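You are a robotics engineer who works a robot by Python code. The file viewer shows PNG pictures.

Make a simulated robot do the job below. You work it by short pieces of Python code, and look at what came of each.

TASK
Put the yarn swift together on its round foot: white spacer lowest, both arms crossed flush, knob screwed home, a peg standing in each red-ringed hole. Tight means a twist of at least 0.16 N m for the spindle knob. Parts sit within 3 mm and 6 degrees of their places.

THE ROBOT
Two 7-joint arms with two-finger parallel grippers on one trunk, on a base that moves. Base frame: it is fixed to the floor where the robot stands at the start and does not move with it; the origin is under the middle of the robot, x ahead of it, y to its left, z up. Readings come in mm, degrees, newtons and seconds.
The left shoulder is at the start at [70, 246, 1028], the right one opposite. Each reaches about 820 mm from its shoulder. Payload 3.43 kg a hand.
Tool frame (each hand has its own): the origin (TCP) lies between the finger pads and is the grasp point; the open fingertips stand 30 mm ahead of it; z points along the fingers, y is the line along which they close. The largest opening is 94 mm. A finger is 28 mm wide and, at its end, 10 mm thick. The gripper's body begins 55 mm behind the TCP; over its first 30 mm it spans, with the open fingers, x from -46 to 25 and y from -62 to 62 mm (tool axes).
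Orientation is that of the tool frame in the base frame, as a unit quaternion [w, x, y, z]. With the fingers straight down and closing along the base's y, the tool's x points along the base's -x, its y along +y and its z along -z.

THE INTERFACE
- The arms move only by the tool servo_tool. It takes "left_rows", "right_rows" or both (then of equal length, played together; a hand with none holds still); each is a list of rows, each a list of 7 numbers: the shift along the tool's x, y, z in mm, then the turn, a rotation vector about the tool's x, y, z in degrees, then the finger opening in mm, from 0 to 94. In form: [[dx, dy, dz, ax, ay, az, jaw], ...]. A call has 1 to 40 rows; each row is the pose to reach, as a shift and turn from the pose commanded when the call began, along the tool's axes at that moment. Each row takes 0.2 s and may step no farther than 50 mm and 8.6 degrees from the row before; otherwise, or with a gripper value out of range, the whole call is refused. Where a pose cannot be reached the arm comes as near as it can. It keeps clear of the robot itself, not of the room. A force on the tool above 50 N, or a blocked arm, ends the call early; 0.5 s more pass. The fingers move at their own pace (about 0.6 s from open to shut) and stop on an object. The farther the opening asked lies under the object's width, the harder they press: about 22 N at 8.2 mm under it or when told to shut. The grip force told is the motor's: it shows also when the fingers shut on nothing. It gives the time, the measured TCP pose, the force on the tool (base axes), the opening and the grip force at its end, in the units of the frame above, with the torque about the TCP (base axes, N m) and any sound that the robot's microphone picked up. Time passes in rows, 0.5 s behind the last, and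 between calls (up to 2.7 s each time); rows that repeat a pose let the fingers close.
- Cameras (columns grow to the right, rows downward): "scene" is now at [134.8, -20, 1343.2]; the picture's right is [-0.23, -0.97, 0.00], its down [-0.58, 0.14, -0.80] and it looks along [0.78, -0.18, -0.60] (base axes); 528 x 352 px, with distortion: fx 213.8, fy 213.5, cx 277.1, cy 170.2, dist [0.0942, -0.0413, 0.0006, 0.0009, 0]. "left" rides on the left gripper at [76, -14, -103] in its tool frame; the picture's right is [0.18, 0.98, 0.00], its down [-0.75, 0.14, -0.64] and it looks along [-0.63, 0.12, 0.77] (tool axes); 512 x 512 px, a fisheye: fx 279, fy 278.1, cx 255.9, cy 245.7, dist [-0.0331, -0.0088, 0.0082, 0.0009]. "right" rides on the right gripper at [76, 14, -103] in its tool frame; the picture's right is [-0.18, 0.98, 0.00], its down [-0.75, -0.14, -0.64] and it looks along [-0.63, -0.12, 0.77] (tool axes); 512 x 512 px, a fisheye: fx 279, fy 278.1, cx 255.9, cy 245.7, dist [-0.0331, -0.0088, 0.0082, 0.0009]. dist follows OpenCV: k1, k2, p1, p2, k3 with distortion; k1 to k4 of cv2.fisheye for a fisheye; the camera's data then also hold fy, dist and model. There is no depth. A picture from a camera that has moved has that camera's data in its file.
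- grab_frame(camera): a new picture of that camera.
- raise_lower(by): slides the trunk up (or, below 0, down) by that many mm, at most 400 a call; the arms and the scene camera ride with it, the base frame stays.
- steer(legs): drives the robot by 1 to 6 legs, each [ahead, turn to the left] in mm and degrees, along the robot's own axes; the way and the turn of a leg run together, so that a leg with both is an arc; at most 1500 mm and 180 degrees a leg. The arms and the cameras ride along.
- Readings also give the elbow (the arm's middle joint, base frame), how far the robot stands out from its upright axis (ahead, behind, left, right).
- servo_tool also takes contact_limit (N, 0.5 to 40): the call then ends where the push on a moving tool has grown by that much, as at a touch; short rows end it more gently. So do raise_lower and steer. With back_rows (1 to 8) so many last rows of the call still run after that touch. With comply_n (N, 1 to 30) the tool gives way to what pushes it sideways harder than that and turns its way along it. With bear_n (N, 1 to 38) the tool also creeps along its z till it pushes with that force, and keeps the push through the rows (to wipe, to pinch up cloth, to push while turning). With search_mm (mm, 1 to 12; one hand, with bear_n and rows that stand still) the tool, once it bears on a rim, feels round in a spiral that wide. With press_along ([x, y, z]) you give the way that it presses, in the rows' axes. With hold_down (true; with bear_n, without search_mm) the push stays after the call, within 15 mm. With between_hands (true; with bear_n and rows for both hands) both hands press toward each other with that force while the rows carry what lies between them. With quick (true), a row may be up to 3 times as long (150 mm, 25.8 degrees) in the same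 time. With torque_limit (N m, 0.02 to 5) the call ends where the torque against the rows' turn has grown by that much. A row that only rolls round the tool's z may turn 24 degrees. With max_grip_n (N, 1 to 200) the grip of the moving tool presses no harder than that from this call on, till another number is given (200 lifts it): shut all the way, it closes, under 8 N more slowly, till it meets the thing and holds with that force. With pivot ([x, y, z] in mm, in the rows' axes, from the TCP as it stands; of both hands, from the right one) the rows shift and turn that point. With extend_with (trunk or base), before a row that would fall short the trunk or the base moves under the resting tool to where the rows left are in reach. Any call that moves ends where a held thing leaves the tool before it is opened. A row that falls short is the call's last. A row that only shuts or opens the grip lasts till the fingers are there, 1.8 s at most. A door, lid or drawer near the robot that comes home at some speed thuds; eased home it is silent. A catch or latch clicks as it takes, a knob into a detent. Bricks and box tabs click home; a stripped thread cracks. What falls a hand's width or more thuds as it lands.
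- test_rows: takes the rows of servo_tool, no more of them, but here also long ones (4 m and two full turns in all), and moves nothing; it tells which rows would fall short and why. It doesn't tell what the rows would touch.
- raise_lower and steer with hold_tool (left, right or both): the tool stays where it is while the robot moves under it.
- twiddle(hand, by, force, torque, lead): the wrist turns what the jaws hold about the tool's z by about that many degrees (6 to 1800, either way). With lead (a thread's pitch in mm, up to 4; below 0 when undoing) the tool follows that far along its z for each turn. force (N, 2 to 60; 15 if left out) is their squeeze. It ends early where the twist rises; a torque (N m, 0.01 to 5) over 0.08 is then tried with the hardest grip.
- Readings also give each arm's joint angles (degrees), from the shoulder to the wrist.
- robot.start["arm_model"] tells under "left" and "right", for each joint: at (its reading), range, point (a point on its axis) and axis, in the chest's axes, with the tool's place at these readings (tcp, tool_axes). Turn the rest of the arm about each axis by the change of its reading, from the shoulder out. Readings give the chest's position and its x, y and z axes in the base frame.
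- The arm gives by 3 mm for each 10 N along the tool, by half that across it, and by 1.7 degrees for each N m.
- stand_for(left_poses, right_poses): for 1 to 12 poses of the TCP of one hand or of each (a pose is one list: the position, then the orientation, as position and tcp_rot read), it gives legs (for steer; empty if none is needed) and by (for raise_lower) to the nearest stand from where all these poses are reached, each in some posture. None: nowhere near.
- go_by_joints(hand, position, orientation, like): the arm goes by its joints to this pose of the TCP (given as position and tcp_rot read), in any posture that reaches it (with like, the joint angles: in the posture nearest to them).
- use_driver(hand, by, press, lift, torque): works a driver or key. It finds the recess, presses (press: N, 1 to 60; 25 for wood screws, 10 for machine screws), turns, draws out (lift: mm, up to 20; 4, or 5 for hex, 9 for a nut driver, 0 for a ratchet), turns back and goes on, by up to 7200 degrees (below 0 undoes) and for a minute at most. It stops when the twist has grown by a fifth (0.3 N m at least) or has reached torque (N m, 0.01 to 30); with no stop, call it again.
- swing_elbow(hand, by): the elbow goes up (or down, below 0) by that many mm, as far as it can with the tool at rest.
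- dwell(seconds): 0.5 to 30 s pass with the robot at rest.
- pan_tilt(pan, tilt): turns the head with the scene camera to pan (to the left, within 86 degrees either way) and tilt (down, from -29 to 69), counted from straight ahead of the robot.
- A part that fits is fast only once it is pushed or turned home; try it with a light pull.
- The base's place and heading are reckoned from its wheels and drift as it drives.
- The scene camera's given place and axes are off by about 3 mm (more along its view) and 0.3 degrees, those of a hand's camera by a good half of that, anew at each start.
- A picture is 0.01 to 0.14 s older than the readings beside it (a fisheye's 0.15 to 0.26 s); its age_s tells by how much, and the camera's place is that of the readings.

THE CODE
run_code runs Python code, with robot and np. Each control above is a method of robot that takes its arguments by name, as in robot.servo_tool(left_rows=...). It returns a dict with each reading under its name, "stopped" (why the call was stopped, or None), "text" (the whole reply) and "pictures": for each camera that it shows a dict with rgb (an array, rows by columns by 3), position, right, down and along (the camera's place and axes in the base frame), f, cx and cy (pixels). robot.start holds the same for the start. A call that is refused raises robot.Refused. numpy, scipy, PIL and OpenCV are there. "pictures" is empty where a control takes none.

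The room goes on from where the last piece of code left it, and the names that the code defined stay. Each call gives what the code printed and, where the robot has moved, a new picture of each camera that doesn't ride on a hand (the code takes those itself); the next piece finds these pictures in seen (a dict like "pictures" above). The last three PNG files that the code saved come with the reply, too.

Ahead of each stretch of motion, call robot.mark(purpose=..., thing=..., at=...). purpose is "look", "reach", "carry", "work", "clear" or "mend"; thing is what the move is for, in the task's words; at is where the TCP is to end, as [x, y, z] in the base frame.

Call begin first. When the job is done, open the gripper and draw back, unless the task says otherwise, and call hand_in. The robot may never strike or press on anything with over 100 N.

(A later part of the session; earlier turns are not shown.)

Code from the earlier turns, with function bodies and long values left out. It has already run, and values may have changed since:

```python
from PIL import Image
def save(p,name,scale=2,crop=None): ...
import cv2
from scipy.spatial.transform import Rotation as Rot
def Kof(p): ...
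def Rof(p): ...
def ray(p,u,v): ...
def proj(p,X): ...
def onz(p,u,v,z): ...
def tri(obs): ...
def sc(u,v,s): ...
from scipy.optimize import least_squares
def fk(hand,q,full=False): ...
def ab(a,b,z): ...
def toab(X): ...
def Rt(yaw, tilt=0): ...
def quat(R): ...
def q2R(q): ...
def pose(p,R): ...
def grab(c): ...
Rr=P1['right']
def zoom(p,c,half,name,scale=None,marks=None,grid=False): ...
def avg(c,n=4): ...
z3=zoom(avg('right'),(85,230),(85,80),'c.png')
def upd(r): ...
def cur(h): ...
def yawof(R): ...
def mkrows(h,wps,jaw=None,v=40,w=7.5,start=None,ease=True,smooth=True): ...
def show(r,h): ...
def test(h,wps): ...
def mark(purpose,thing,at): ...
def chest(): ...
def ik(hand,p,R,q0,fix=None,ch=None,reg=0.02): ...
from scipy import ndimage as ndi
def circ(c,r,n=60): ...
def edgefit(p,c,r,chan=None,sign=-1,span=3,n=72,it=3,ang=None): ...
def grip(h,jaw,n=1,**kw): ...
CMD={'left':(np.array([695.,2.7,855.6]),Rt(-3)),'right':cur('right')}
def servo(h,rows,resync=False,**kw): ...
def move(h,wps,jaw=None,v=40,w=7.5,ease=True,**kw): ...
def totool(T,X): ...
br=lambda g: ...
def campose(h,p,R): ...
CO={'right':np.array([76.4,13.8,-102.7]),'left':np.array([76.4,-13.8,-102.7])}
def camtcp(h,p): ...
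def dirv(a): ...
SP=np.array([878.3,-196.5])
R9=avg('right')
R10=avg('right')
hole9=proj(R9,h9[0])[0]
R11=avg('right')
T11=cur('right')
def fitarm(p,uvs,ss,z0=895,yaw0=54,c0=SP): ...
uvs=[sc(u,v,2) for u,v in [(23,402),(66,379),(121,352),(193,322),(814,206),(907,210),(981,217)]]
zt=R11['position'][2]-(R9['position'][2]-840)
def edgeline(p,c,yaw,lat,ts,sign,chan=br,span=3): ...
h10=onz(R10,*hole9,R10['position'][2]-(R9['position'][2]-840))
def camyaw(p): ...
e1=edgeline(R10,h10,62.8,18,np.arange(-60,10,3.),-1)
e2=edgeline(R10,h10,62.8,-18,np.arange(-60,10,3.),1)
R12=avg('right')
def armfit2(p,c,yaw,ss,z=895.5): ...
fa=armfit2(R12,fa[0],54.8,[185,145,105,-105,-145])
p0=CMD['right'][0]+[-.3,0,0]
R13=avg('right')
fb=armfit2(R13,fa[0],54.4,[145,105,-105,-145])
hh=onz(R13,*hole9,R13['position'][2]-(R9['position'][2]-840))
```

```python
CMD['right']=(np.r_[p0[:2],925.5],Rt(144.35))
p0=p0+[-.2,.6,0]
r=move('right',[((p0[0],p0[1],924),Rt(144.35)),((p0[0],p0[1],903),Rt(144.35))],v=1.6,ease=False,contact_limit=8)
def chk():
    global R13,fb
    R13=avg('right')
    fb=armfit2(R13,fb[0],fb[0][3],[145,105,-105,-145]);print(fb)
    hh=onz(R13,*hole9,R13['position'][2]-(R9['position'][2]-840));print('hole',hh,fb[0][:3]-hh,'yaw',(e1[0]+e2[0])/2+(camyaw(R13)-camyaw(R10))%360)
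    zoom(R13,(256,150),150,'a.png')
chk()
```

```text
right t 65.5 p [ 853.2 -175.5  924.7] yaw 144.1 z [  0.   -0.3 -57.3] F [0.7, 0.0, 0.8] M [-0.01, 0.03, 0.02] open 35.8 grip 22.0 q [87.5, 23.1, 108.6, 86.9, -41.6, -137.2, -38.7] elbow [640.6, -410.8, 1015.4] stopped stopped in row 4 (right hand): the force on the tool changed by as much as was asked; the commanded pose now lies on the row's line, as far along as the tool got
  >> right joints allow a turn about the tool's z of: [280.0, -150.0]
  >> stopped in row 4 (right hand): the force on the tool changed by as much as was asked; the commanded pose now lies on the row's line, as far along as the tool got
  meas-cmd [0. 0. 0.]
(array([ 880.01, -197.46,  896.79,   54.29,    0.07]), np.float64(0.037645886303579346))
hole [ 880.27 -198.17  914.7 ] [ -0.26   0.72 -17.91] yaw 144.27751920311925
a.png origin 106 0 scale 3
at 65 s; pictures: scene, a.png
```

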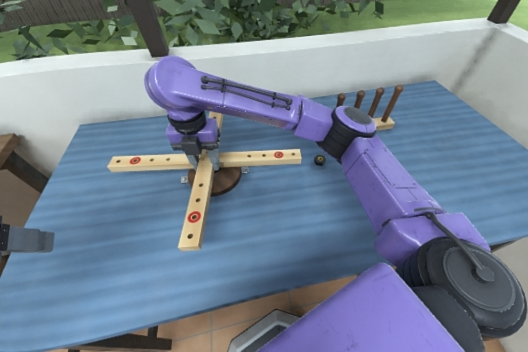

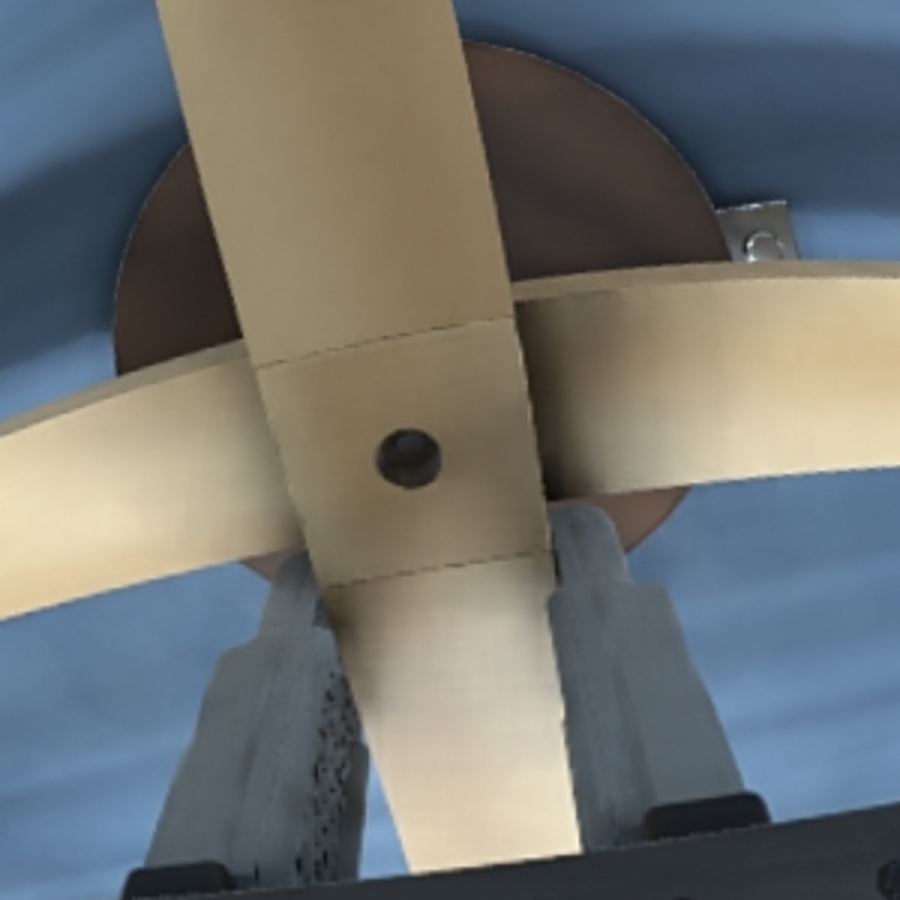

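```python
mark('work','upper arm (notch down)',(853.2,-175.2,907))
r=servo('right',[[0,0,0,0,0,0,0]]*3,bear_n=6,search_mm=2)
chk()
```

```text
right t 69.4 p [ 854.  -176.3  917.9] yaw 143.7 z [  0.6   0.4 -57.3] F [-2.5, 0.4, 0.0] M [0.04, 0.05, -0.01] open 35.8 grip 22.1 q [86.2, 23.5, 108.7, 87.7, -44.1, -135.1, -39.7] elbow [636.5, -414.2, 1008.6] stopped stopped in row 3 (right hand): it sank and bears again, or is held from two sides; the commanded pose is now the measured one
  >> right joints allow a turn about the tool's z of: [280.0, -150.0]
  >> the right tool went since the first touch: [0.5, 0.6, -9.0]
  >> stopped in row 3 (right hand): it sank and bears again, or is held from two sides; the commanded pose is now the measured one
  meas-cmd [0. 0. 0.]
(array([ 879.1 , -196.98,  896.84,   54.13,   -0.15]), np.float64(0.035794635753660486))
hole [ 879.69 -197.19  905.8 ] [-0.59  0.22 -8.96] yaw 143.77070107259595
a.png origin 106 0 scale 3
at 69 s; pictures: scene, a.png
```

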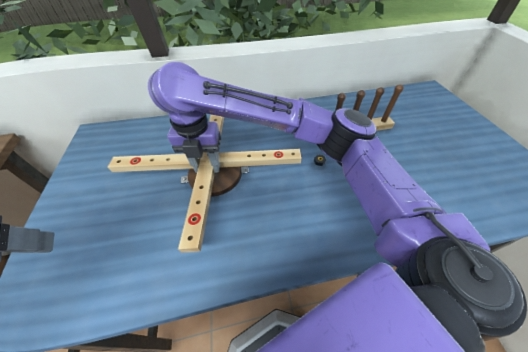

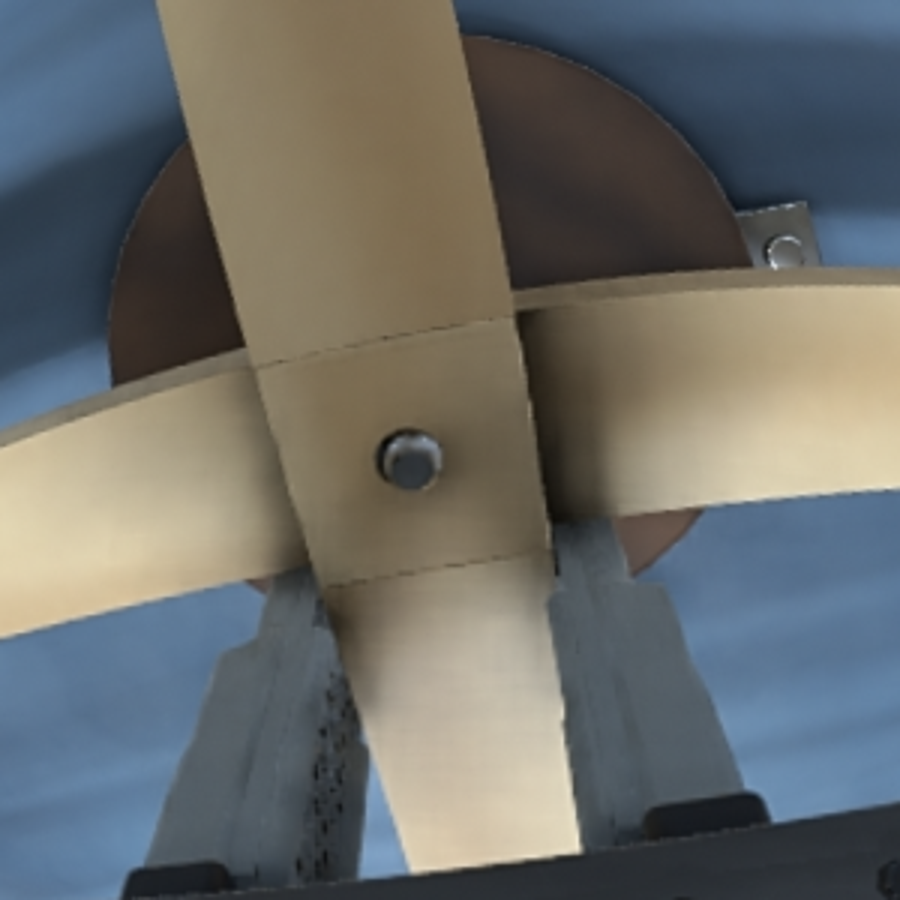

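```python
p0,R0=CMD['right'];p1=p0+[-1.1,.4,0]
Rn=Rot.from_euler('z',.35,degrees=True).as_matrix()@R0
r=move('right',[(p1,Rn),(p1-[0,0,13],Rn)],v=1.5,ease=False,contact_limit=8)
chk()
```

```text
right t 71.0 p [ 853.9 -176.4  917.9] yaw 144.3 z [  0.8   0.5 -57.3] F [0.2, 0.2, -1.5] M [0.03, 0.0, 0.02] open 35.8 grip 22.0 q [86.4, 23.7, 108.5, 88.0, -44.2, -134.6, -40.4] elbow [636.5, -415.3, 1011.1] stopped stopped in row 5 (right hand): the force on the tool changed by as much as was asked; the commanded pose now lies on the row's line, as far along as the tool got
  >> right joints allow a turn about the tool's z of: [280.0, -150.0]
  >> stopped in row 5 (right hand): the force on the tool changed by as much as was asked; the commanded pose now lies on the row's line, as far along as the tool got
  meas-cmd [0. 0. 0.]
(array([ 877.53, -200.01,  896.55,   53.42,    1.9 ]), np.float64(0.9307564073334333))
hole [ 881.27 -197.88  907.6 ] [ -3.74  -2.12 -11.05] yaw 144.1840464123561
a.png origin 106 0 scale 3
at 71 s; pictures: scene, a.png
```

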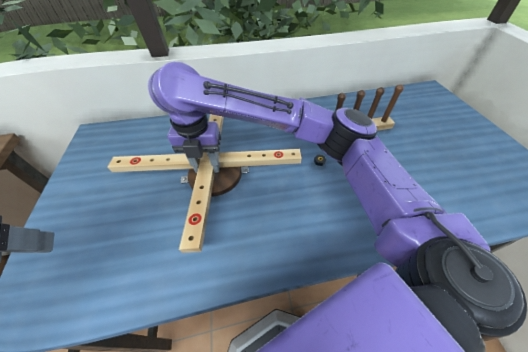

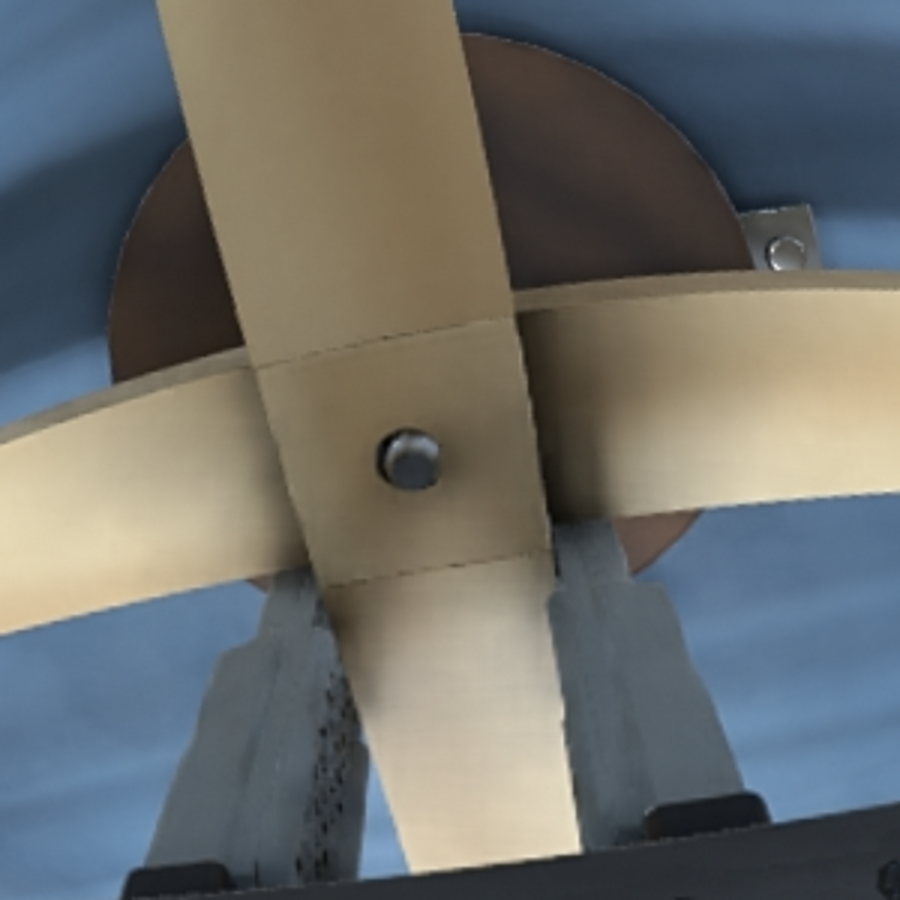

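```python
def darkblob(p,uv,rad=9):
    g=p['rgb'][...,0].astype(float);u,v=uv
    for k in range(3):
        u0,v0=int(round(u)),int(round(v));w=g[v0-rad:v0+rad+1,max(u0-rad,0):u0+rad+1]
        th=(w.min()+np.percentile(w,85))/2;m=np.clip(th-w,0,None);cy,cx=ndi.center_of_mass(m);u,v=max(u0-rad,0)+cx,v0-rad+cy
    return u,v
def armfit2(p,c,yaw,ss,z=896.5):
    uvs=proj(p,[np.r_[c[:2],z]+s*dirv(yaw) for s in ss]);uvs=[darkblob(p,uv) for uv in uvs];return fitarm(p,uvs,ss,z,yaw,c[:2])
fb=(np.array([880.5,-197.5,897,54.2,0]),0)
chk()
hh=onz(R13,*hole9,R13['position'][2]-(R9['position'][2]-840));d=fb[0][:3]-hh;print('along',d@dirv(144.2),'lat',d@dirv(234.2))
zoom(R13,(250,150),70,'a.png')
Lx=avg('left');zoom(Lx,(75,215),60,'b.png')
zoom(avg('scene'),(208,160),30,'c.png')
```

```text
(array([ 880.68, -197.71,  898.72,   54.12,   -0.01]), np.float64(0.06389400758595798))
hole [ 881.27 -197.88  907.6 ] [-0.59  0.18 -8.88] yaw 144.1840464123561
a.png origin 106 0 scale 3
along 0.5846613098432881 lat 0.2028858684894388
a.png origin 180 80 scale 7
b.png origin 15 155 scale 8
c.png origin 178 130 scale 16
at 71 s; pictures: a.png, b.png, c.png
```

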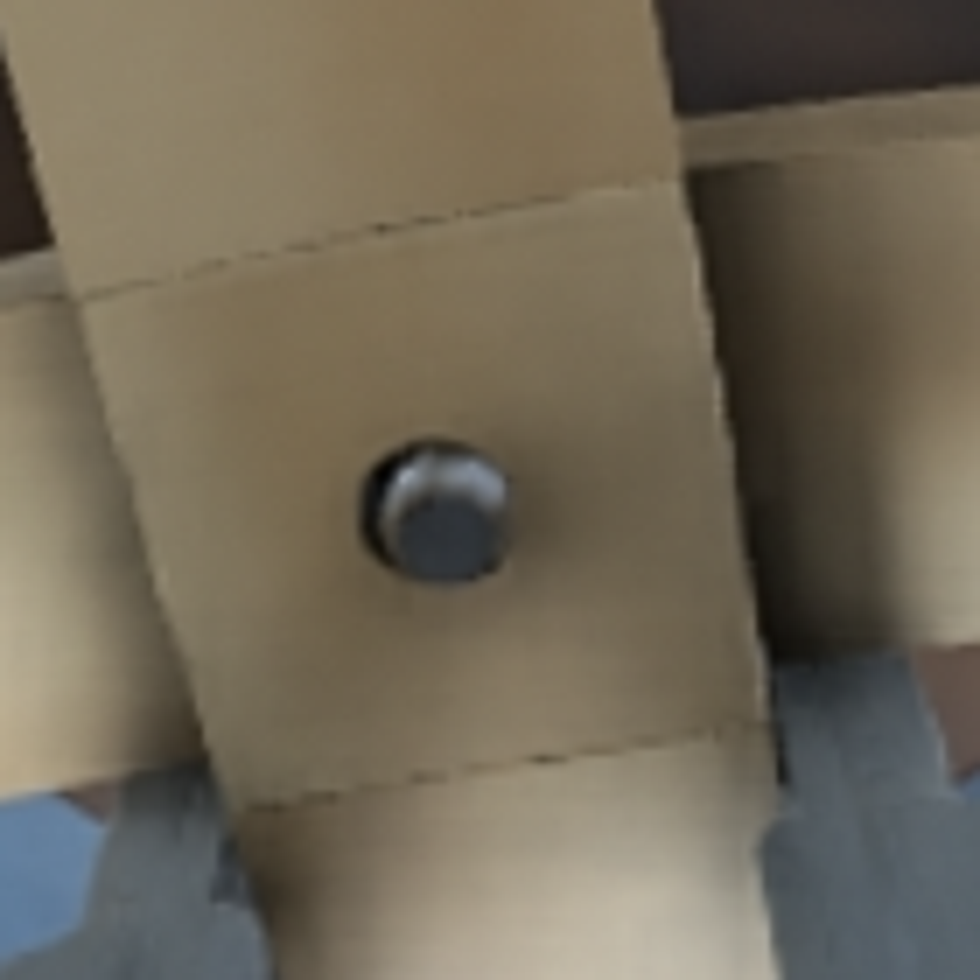

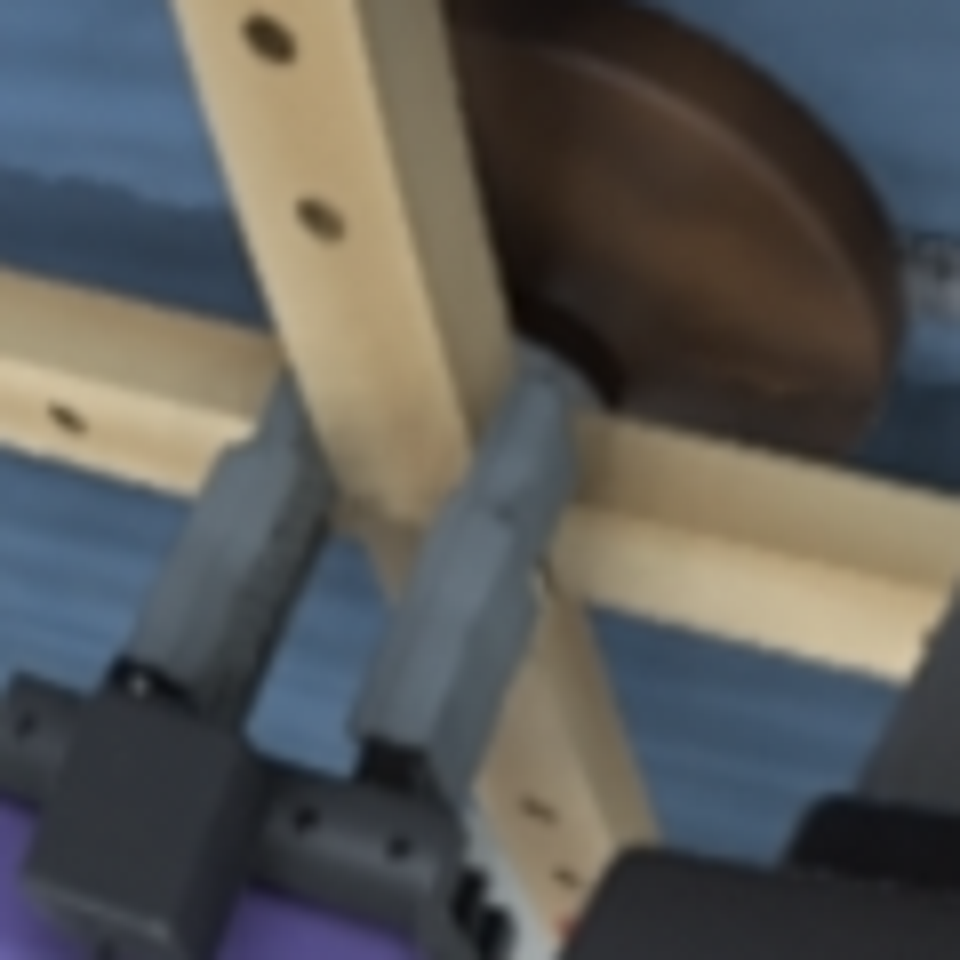

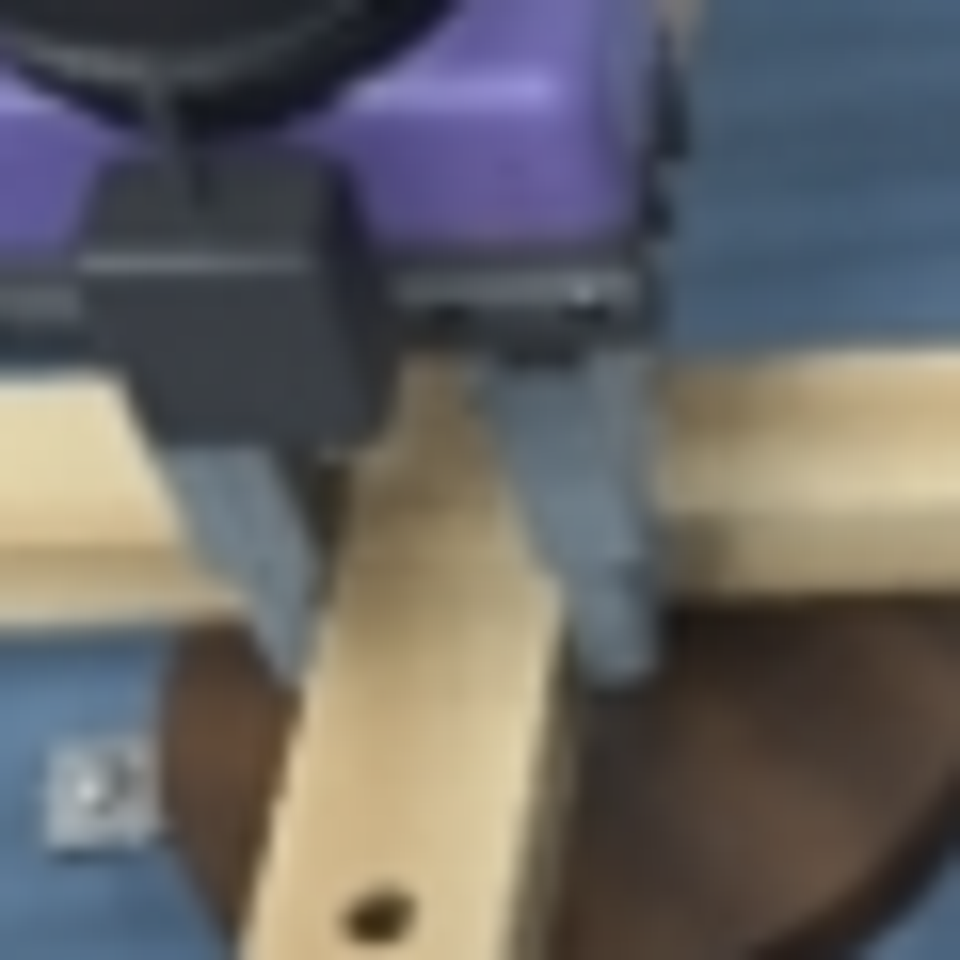

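```python
rows=[[-1.5,.5,-.8,0,0,0,0],[-1.6,.5,-.4,0,0,0,0]]+[[-1.5 if z<3 else -1.1,.4,z,0,0,0,0] for z in np.arange(1,13.5,1.5)]
rows=[[float(x) for x in r_] for r_ in rows]
r=servo('right',rows,contact_limit=10)
chk()
hh=onz(R13,*hole9,R13['position'][2]-(R9['position'][2]-840));d=fb[0][:3]-hh;print('along',d@dirv(144.2),'lat',d@dirv(234.2))
```

```text
right t 73.2 p [ 852.  -174.3  915.5] yaw 144.1 z [  0.7   0.3 -57.3] F [-0.2, -0.8, 1.0] M [-0.03, 0.07, 0.0] open 35.8 grip 22.2 q [86.8, 23.9, 107.8, 88.3, -44.2, -134.1, -40.4] elbow [637.8, -419.8, 1012.1] stopped stopped in row 8 (right hand): the force on the tool changed by as much as was asked; the commanded pose now lies on the row's line, as far along as the tool got
  >> right joints allow a turn about the tool's z of: [280.0, -150.0]
  >> stopped in row 8 (right hand): the force on the tool changed by as much as was asked; the commanded pose now lies on the row's line, as far along as the tool got
  meas-cmd [0. 0. 0.]
(array([ 880.64, -197.28,  897.69,   54.19,    0.02]), np.float64(0.047927962538267366))
hole [ 879.86 -197.08  905.9 ] [ 0.78 -0.2  -8.21] yaw 144.2206080627899
a.png origin 106 0 scale 3
along -0.751101457217134 lat -0.2978495870549953
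at 73 s; pictures: scene, a.png
```

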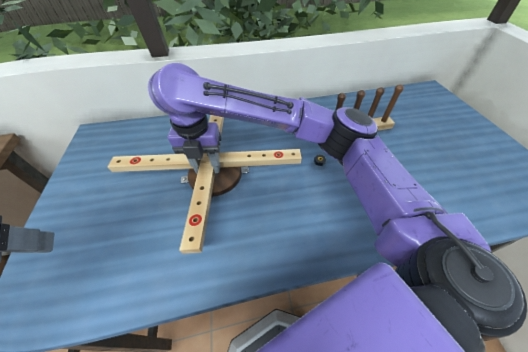

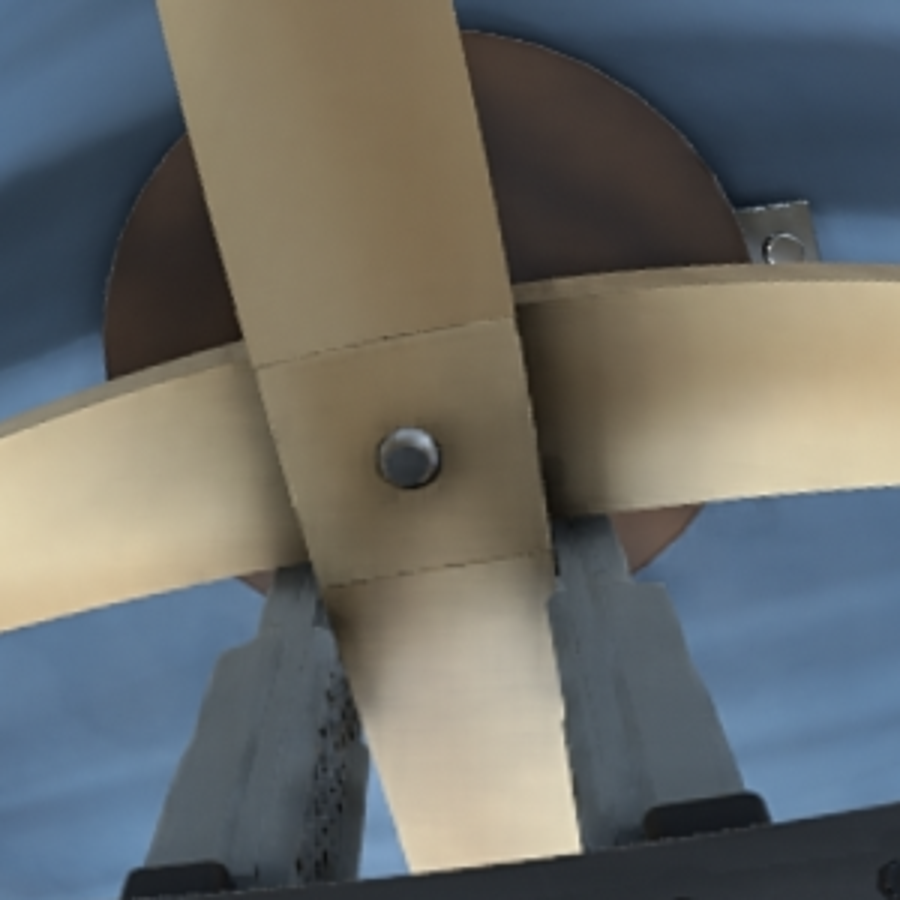

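```python
rows=[[float(x),-.3,0,0,0,0,0] for x in [0,0,.2,.4,.6,.8,1.0,1.2,1.2,1.0,.8,.8,.8,.8,.8,.8]]
r=servo('right',rows,bear_n=4)
chk()
hh=onz(R13,*hole9,R13['position'][2]-(R9['position'][2]-840));d=fb[0][:3]-hh;print('along',d@dirv(144.2),'lat',d@dirv(234.2))
```

```text
right t 76.6 p [ 852.5 -174.7  915.4] yaw 144.1 z [  0.7   0.3 -57.3] F [0.1, 0.0, 2.4] M [-0.07, 0.03, 0.02] open 35.8 grip 22.3 q [86.9, 23.9, 107.6, 88.2, -44.3, -133.9, -40.7] elbow [636.3, -420.6, 1010.5] stopped None
  >> right joints allow a turn about the tool's z of: [280.0, -150.0]
  meas-cmd [0. 0. 0.]
(array([ 880.78, -197.33,  897.7 ,   54.33,   -0.02]), np.float64(0.05334199251316818))
hole [ 880.31 -197.47  905.9 ] [ 0.47  0.14 -8.2 ] yaw 144.1882052898814
a.png origin 106 0 scale 3
along -0.3016776156556467 lat -0.38804055273687055
at 77 s; pictures: scene, a.png
```

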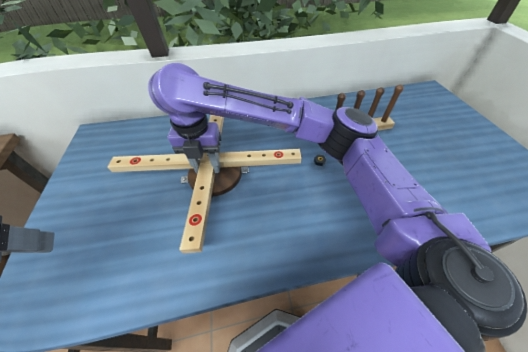

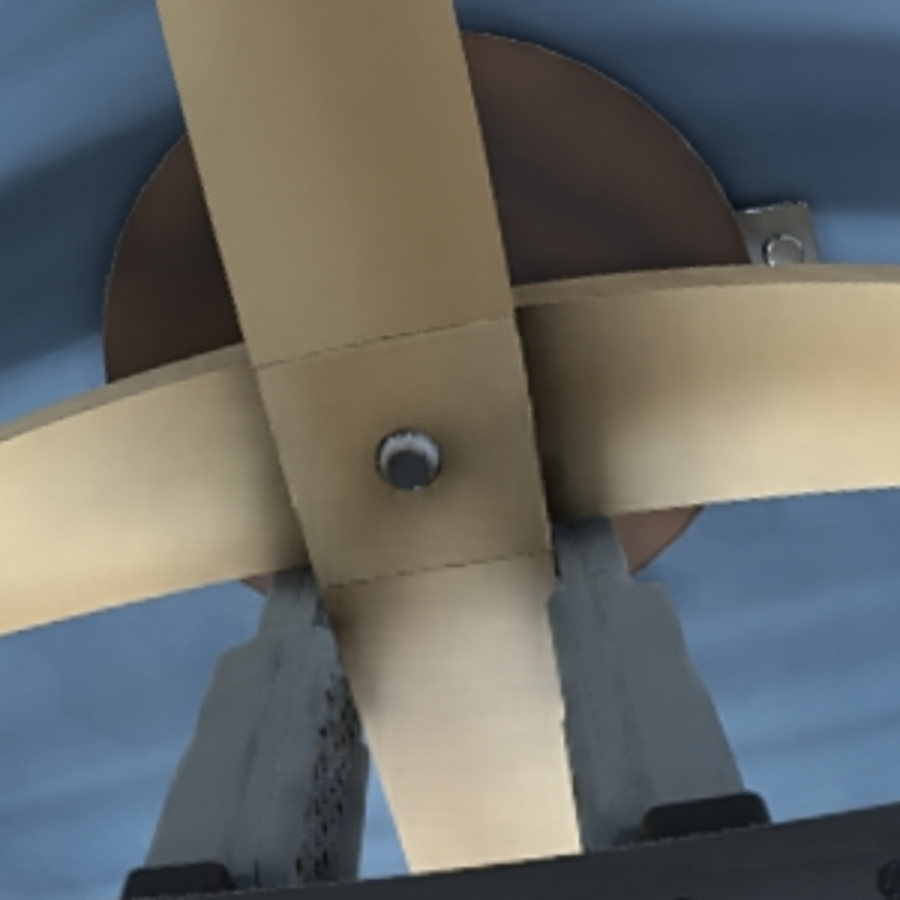

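```python
r=servo('right',[[0,0,0,0,0,0,0]]*3,bear_n=6,search_mm=2)
chk()
hh=onz(R13,*hole9,R13['position'][2]-(R9['position'][2]-840));d=fb[0][:3]-hh;print('along',d@dirv(144.2),'lat',d@dirv(234.2))
```

```text
right t 82.0 p [ 851.2 -174.9  907.2] yaw 144.1 z [  1.1   1.2 -57.3] F [-0.5, 0.0, -0.6] M [-0.02, 0.05, 0.0] open 35.8 grip 22.5 q [85.7, 24.7, 107.5, 89.3, -46.7, -131.1, -42.4] elbow [636.1, -422.2, 1009.5] stopped stopped in row 3 (right hand): it sank and bears again, or is held from two sides; the commanded pose is now the measured one
  >> right joints allow a turn about the tool's z of: [290.0, -150.0]
  >> the right tool went since the first touch: [-0.4, 0.5, -9.6]
  >> stopped in row 3 (right hand): it sank and bears again, or is held from two sides; the commanded pose is now the measured one
  meas-cmd [0. 0. 0.]
(array([ 880.22, -197.6 ,  898.03,   53.96,    0.2 ]), np.float64(0.20310561703345797))
hole [ 880.19 -196.48  896.3 ] [ 0.02 -1.11  1.73] yaw 144.23223337432796
a.png origin 106 0 scale 3
along -0.6684027451659947 lat 0.890298847193444
at 82 s; pictures: scene, a.png
```

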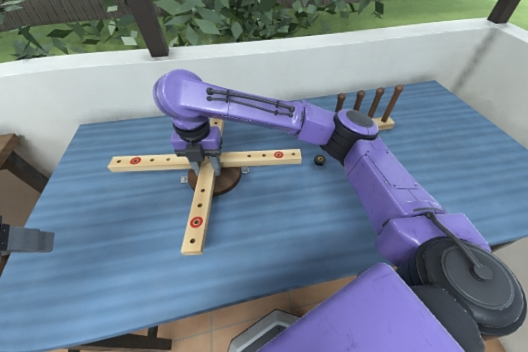

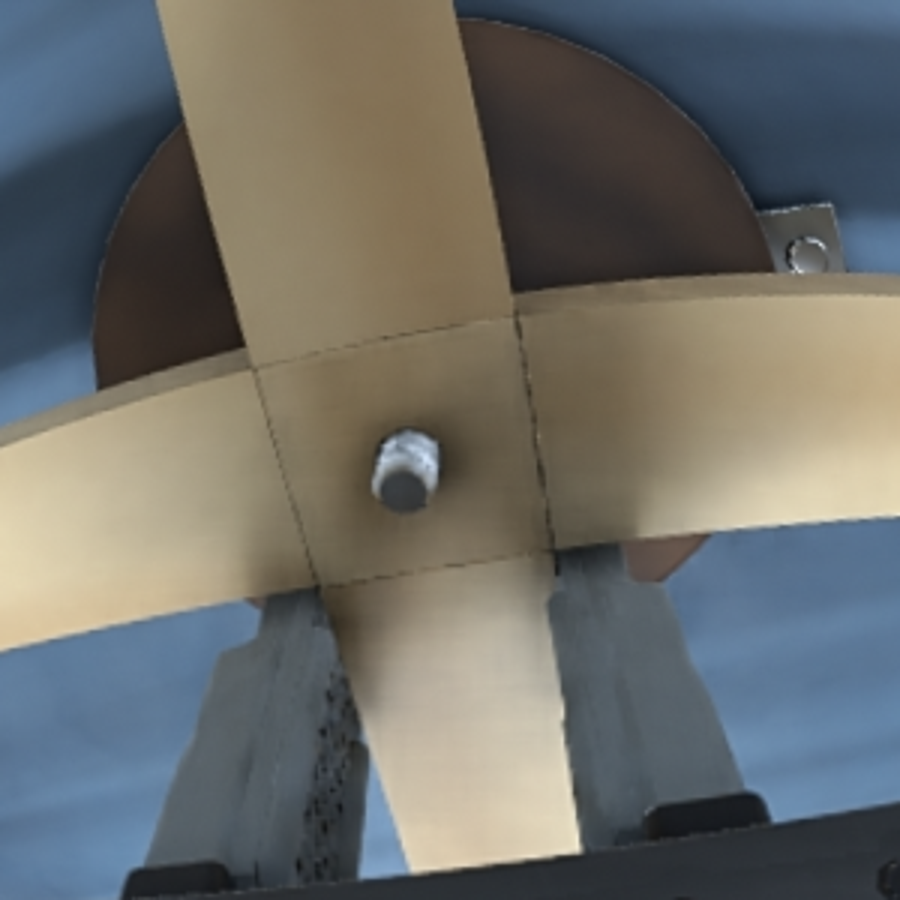

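```python
vs=np.array([onz(Rr,*z3(u,v),848) for u,v in [(665,135),(712,103),(764,127),(769,182),(722,212),(668,187)]]);kc=vs.mean(0)
an=np.degrees(np.arctan2(*(vs-kc)[:,1::-1].T));print(kc,an,np.linalg.norm(vs-kc,axis=1),an%60)
va=np.degrees(np.angle(np.mean(np.exp(6j*np.radians(an)))))/6;print(va)
ky=va+60*np.round((115-va)/60);print(ky)
p0,R0=CMD['right']
rt=[(p0+[0,0,55],Rt(144)),((kc[0]+25,kc[1]+50,955),Rt(ky+3)),((kc[0],kc[1],925),Rt(ky))]
print(robot.test_rows(right_rows=mkrows('right',rt+[((kc[0],kc[1],855),Rt(ky))],jaw=54,start=CMD['right']))['text'])
mark('clear','upper arm (notch down)',p0+[0,0,55])
r=servo('right',[[0,0,0,0,0,0,42],[0,0,0,0,0,0,54]])
R14=avg('right');zoom(R14,(256,150),150,'a.png')
mark('reach','knob',(kc[0],kc[1],858))
r=move('right',rt,v=30)
R15=avg('right');T15=cur('right');save(R15,'right.png',2)
z15=zoom(R15,proj(R15,kc)[0],40,'b.png')
```

```text
[ 714.81 -457.64  848.  ] [-140.68  152.36   97.37   39.51  -26.09  -84.93] [16.71 17.24 18.56 17.09 17.5  19.07] [39.32 32.36 37.37 39.51 33.91 35.07]
-23.738450374512485
96.26154962548752
every row is in reach
right t 83.0 p [ 851.5 -174.8  906.8] yaw 144.1 z [  1.    1.  -57.3] F [-0.2, 0.1, -0.6] M [0.02, -0.01, -0.01] open 53.6 grip 0.2 q [85.7, 24.7, 107.5, 89.2, -46.8, -131.1, -42.5] elbow [636.9, -422.8, 1009.6] stopped None
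  >> right joints allow a turn about the tool's z of: [290.0, -150.0]
  meas-cmd [ 0.3  0.1 -0.4]
a.png origin 106 0 scale 3
right t 86.3 p [ 715.3 -457.7  923.1] yaw 96.2 z [  0.3   0.  -57.3] F [0.6, -0.4, 0.2] M [-0.03, 0.01, 0.02] open 53.6 grip 0.0 q [97.7, 80.3, 97.4, 114.6, -36.3, -128.9, -24.2] elbow [408.5, -572.9, 1034.2] stopped None
  >> right joints allow a turn about the tool's z of: [200.0, -150.0]
  meas-cmd [ 0.49 -0.06 -1.9 ]
b.png origin 218 127 scale 12
at 86 s; pictures: scene, a.png, right.png, b.png
```

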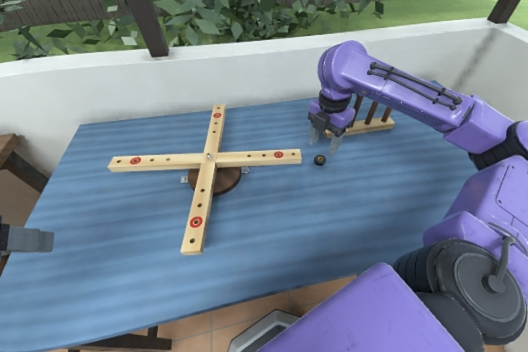

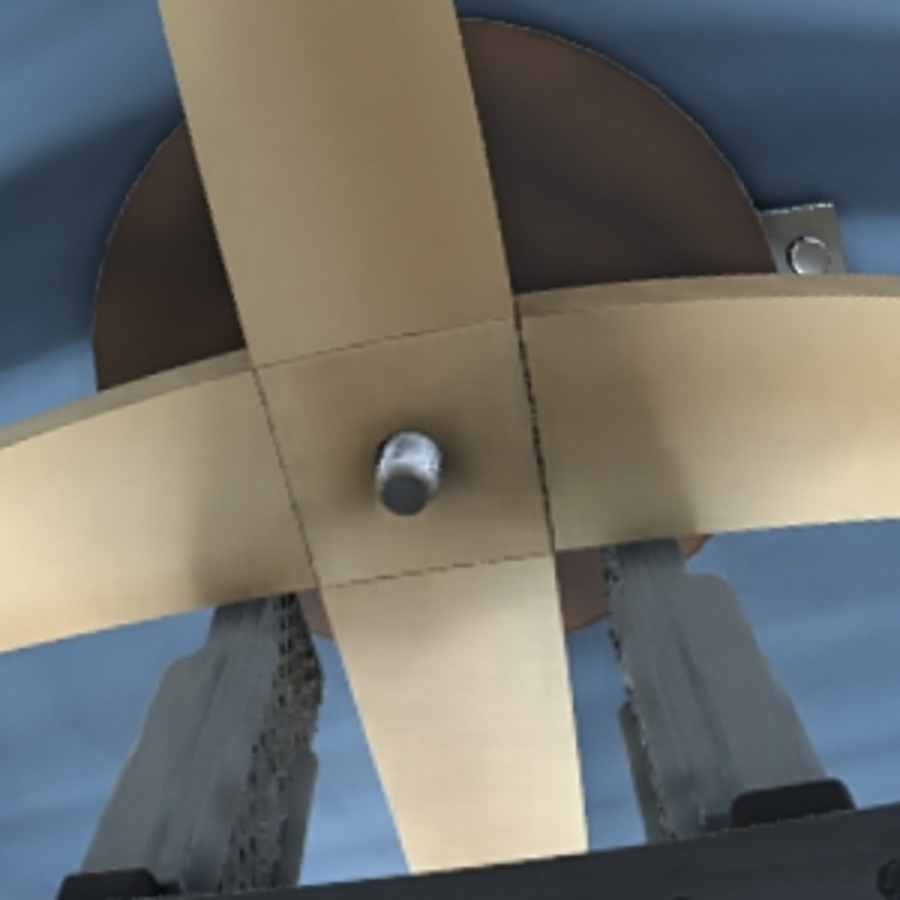

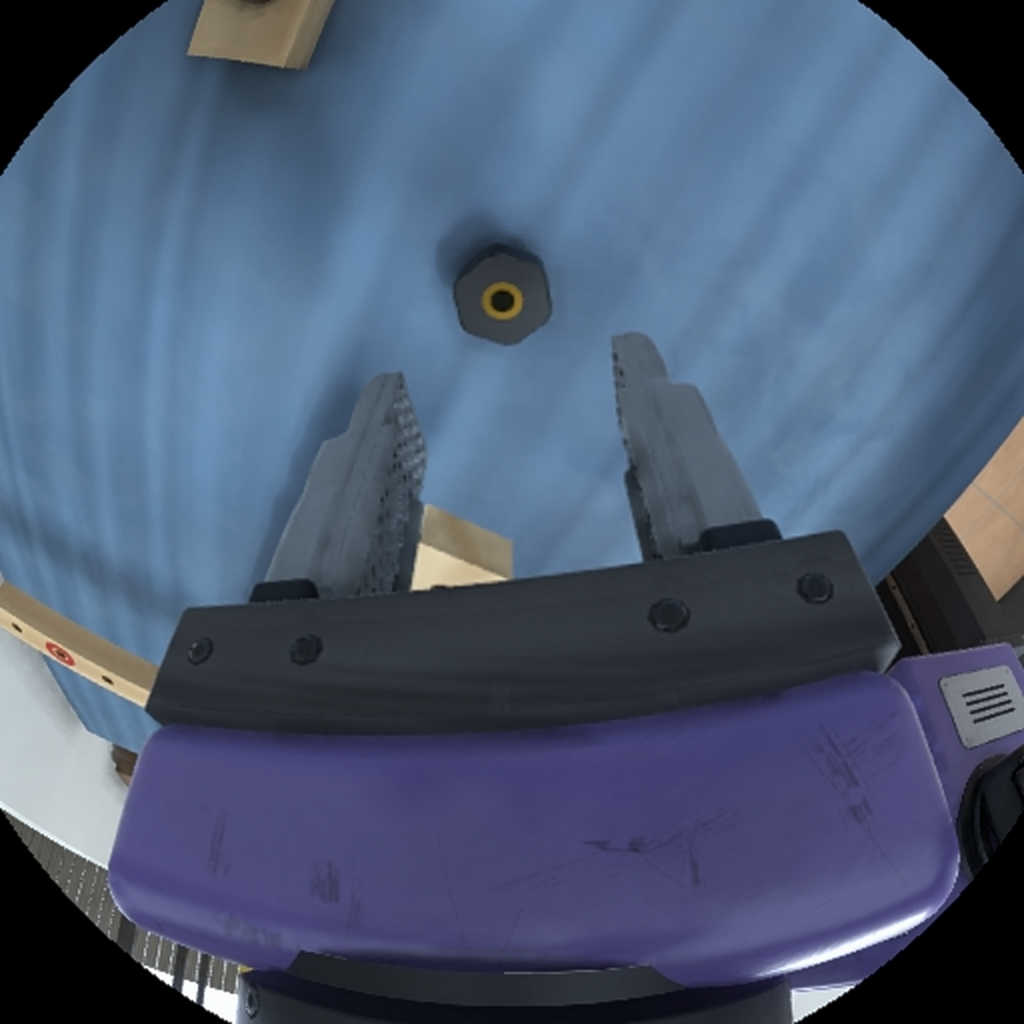

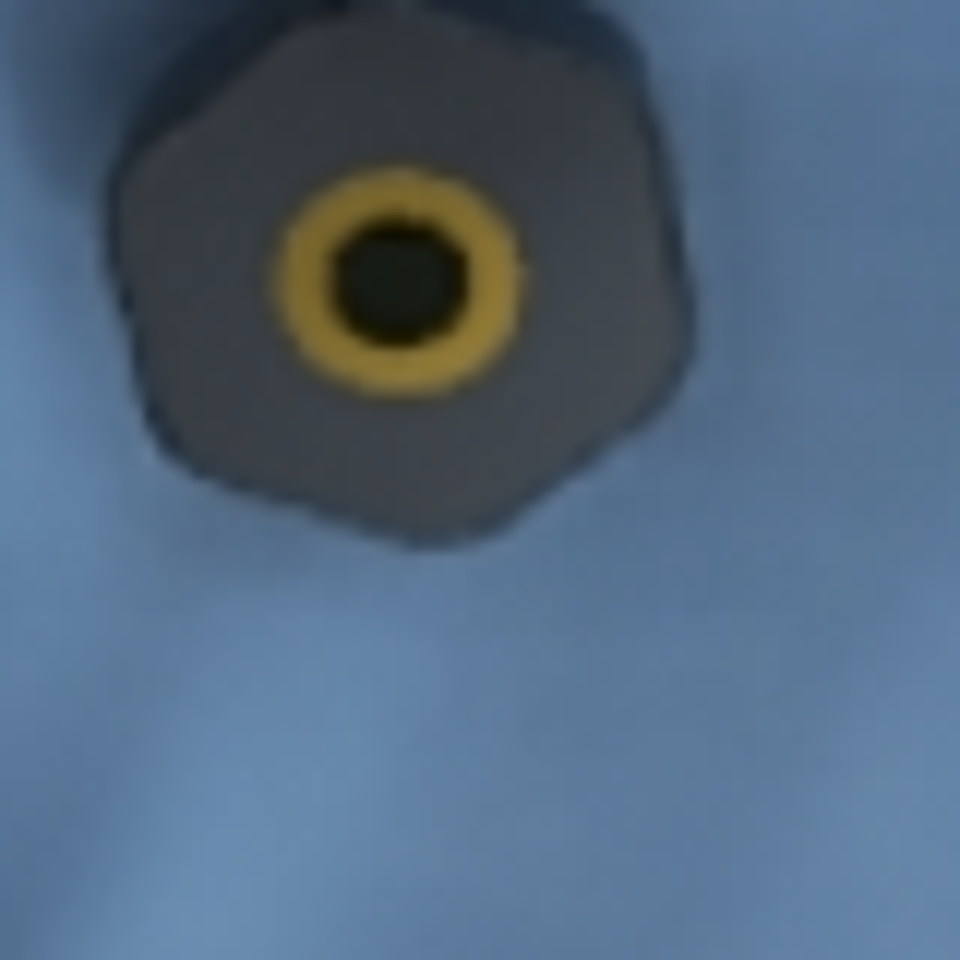

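```python
kA=edgefit(R15,onz(R15,*z15(400,282),842),7.5,chan=br,span=2);kB=edgefit(Rr,onz(Rr,*sc(285,364,2),842),7.5,chan=br,span=2);print(kA,kB)
print(tri([(R15,*proj(R15,kA[0])[0]),(Rr,*proj(Rr,kB[0])[0])]),camtcp('right',R15))
zoom(R15,proj(R15,kA[0])[0],45,'b.png',marks=[proj(R15,circ(kA[0]*[1,1,0]+[0,0,821],20))])
zoom(Rr,proj(Rr,kB[0])[0],25,'c.png',marks=[proj(Rr,circ(kB[0]*[1,1,0]+[0,0,821],20))])
zoom(avg('scene'),(320,160),15,'a.png')
```

```text
(array([ 718.71, -468.51,  842.  ]), np.float64(6.95), 0.1) (array([ 717.18, -462.74,  842.  ]), np.float64(7.3), 0.22)
(array([ 718.97, -466.37,  836.09]), [0.0, 0.0]) [ 715.2  -458.03  922.96]
b.png origin 206 105 scale 11
c.png origin 117 157 scale 20
a.png origin 305 145 scale 33
at 86 s; pictures: b.png, c.png, a.png
```

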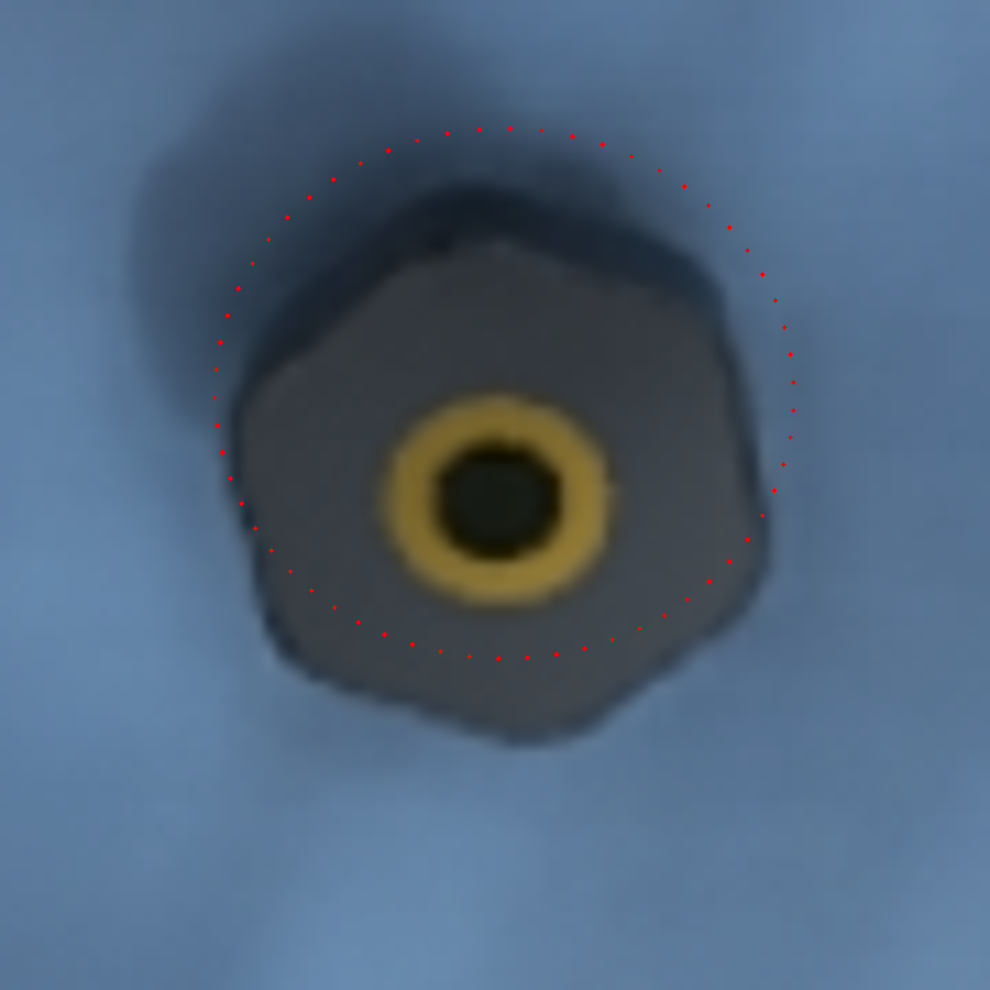

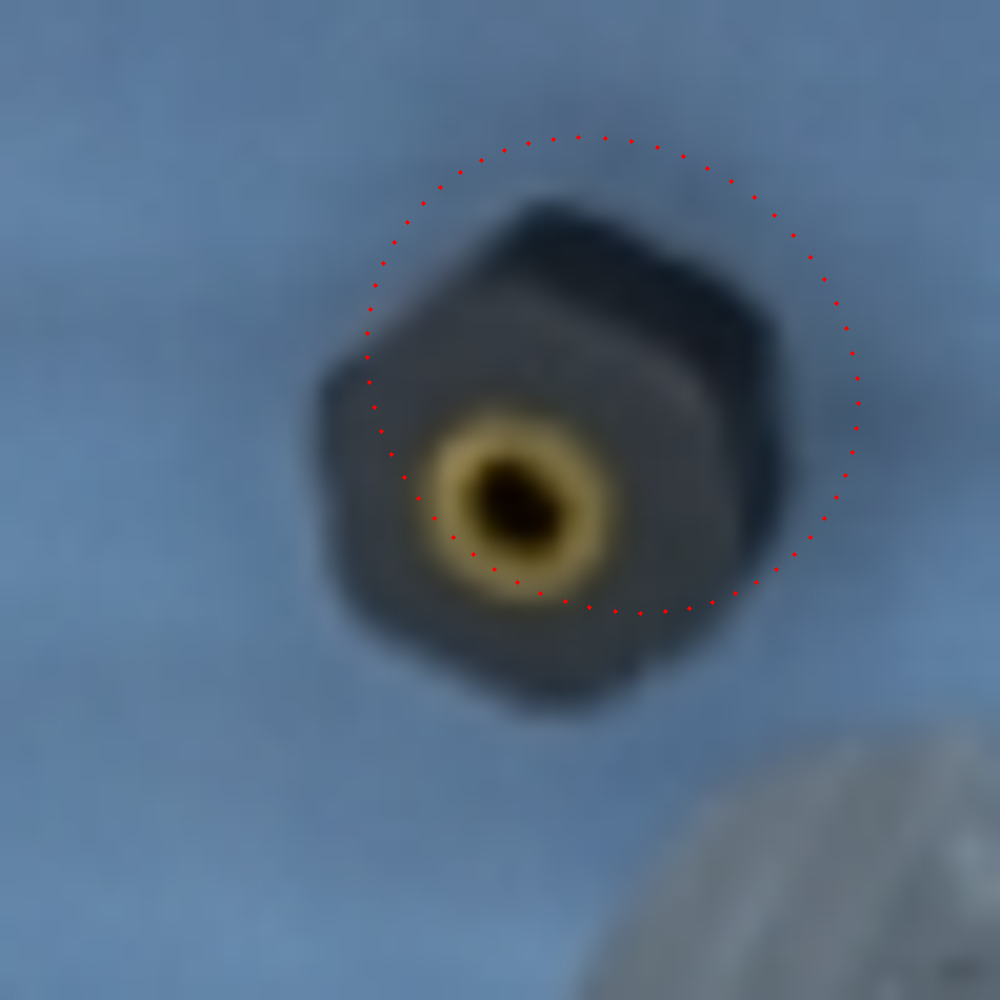

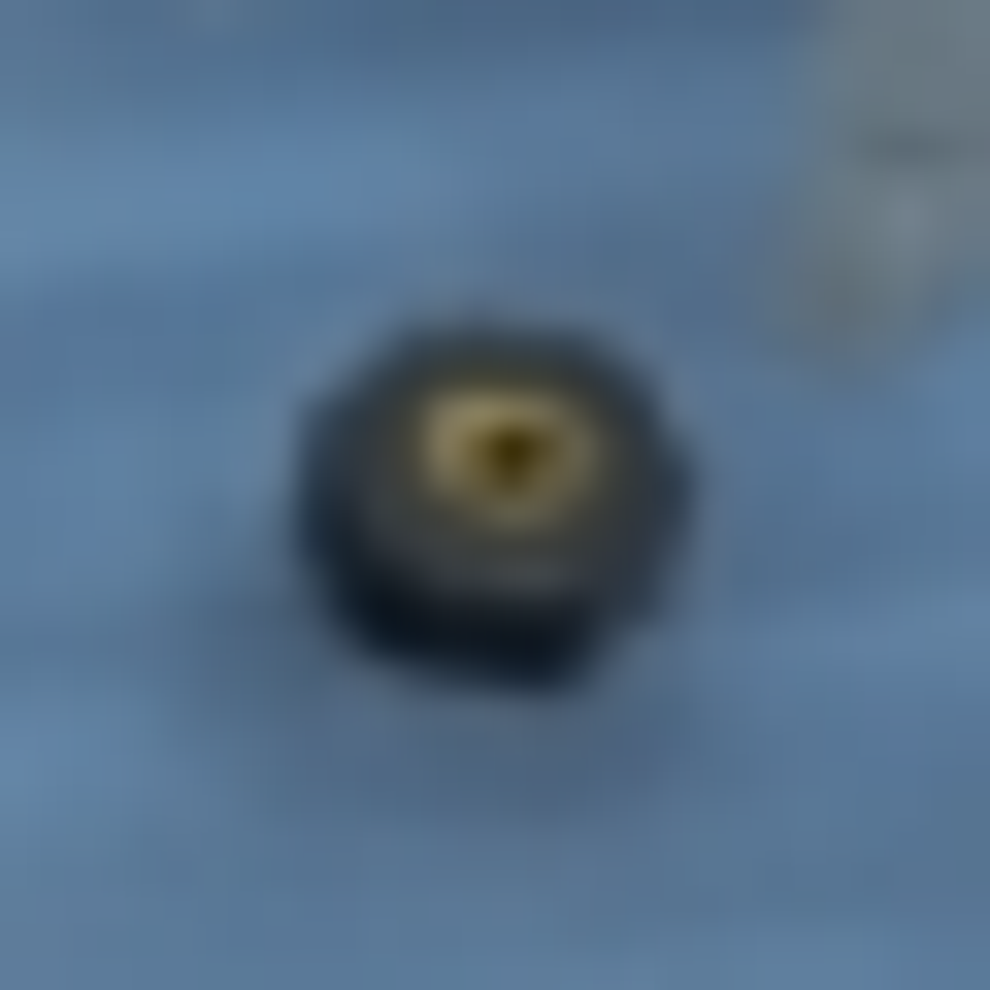

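```python
def toolcam(p,T):
    d=dict(p);d['position']=CO['right'].copy()
    for k in('right','down','along'): d[k]=T[1].T@p[k]
    return d
def rect(p,y,s=10):
    xs=np.arange(-25,25,1/s);zs=np.arange(-25,40,1/s);X,Z=np.meshgrid(xs,zs)
    uv=proj(p,np.c_[X.ravel(),np.full(X.size,y),Z.ravel()]).astype(np.float32).reshape(*X.shape,2)
    im=cv2.remap(p['rgb'],uv[...,0],uv[...,1],cv2.INTER_CUBIC);im=np.clip(im*1.5,0,255).astype(np.uint8)
    for x in(-14,0,14): im[::3,int((x+25)*s)]=(255,0,0)
    for z in(0,30): im[int((z+25)*s),::3]=(255,0,0)
    return im
TRr=(np.array([691.2,-282.1,1077.8]),q2R([0,.081,.997,.001]))
Image.fromarray(np.hstack([rect(toolcam(Rr,TRr),-47.1),rect(toolcam(Rr,TRr),47.1),rect(toolcam(R15,T15),-26.8)])).save('a.png')
```

```text
at 86 s; pictures: a.png
```

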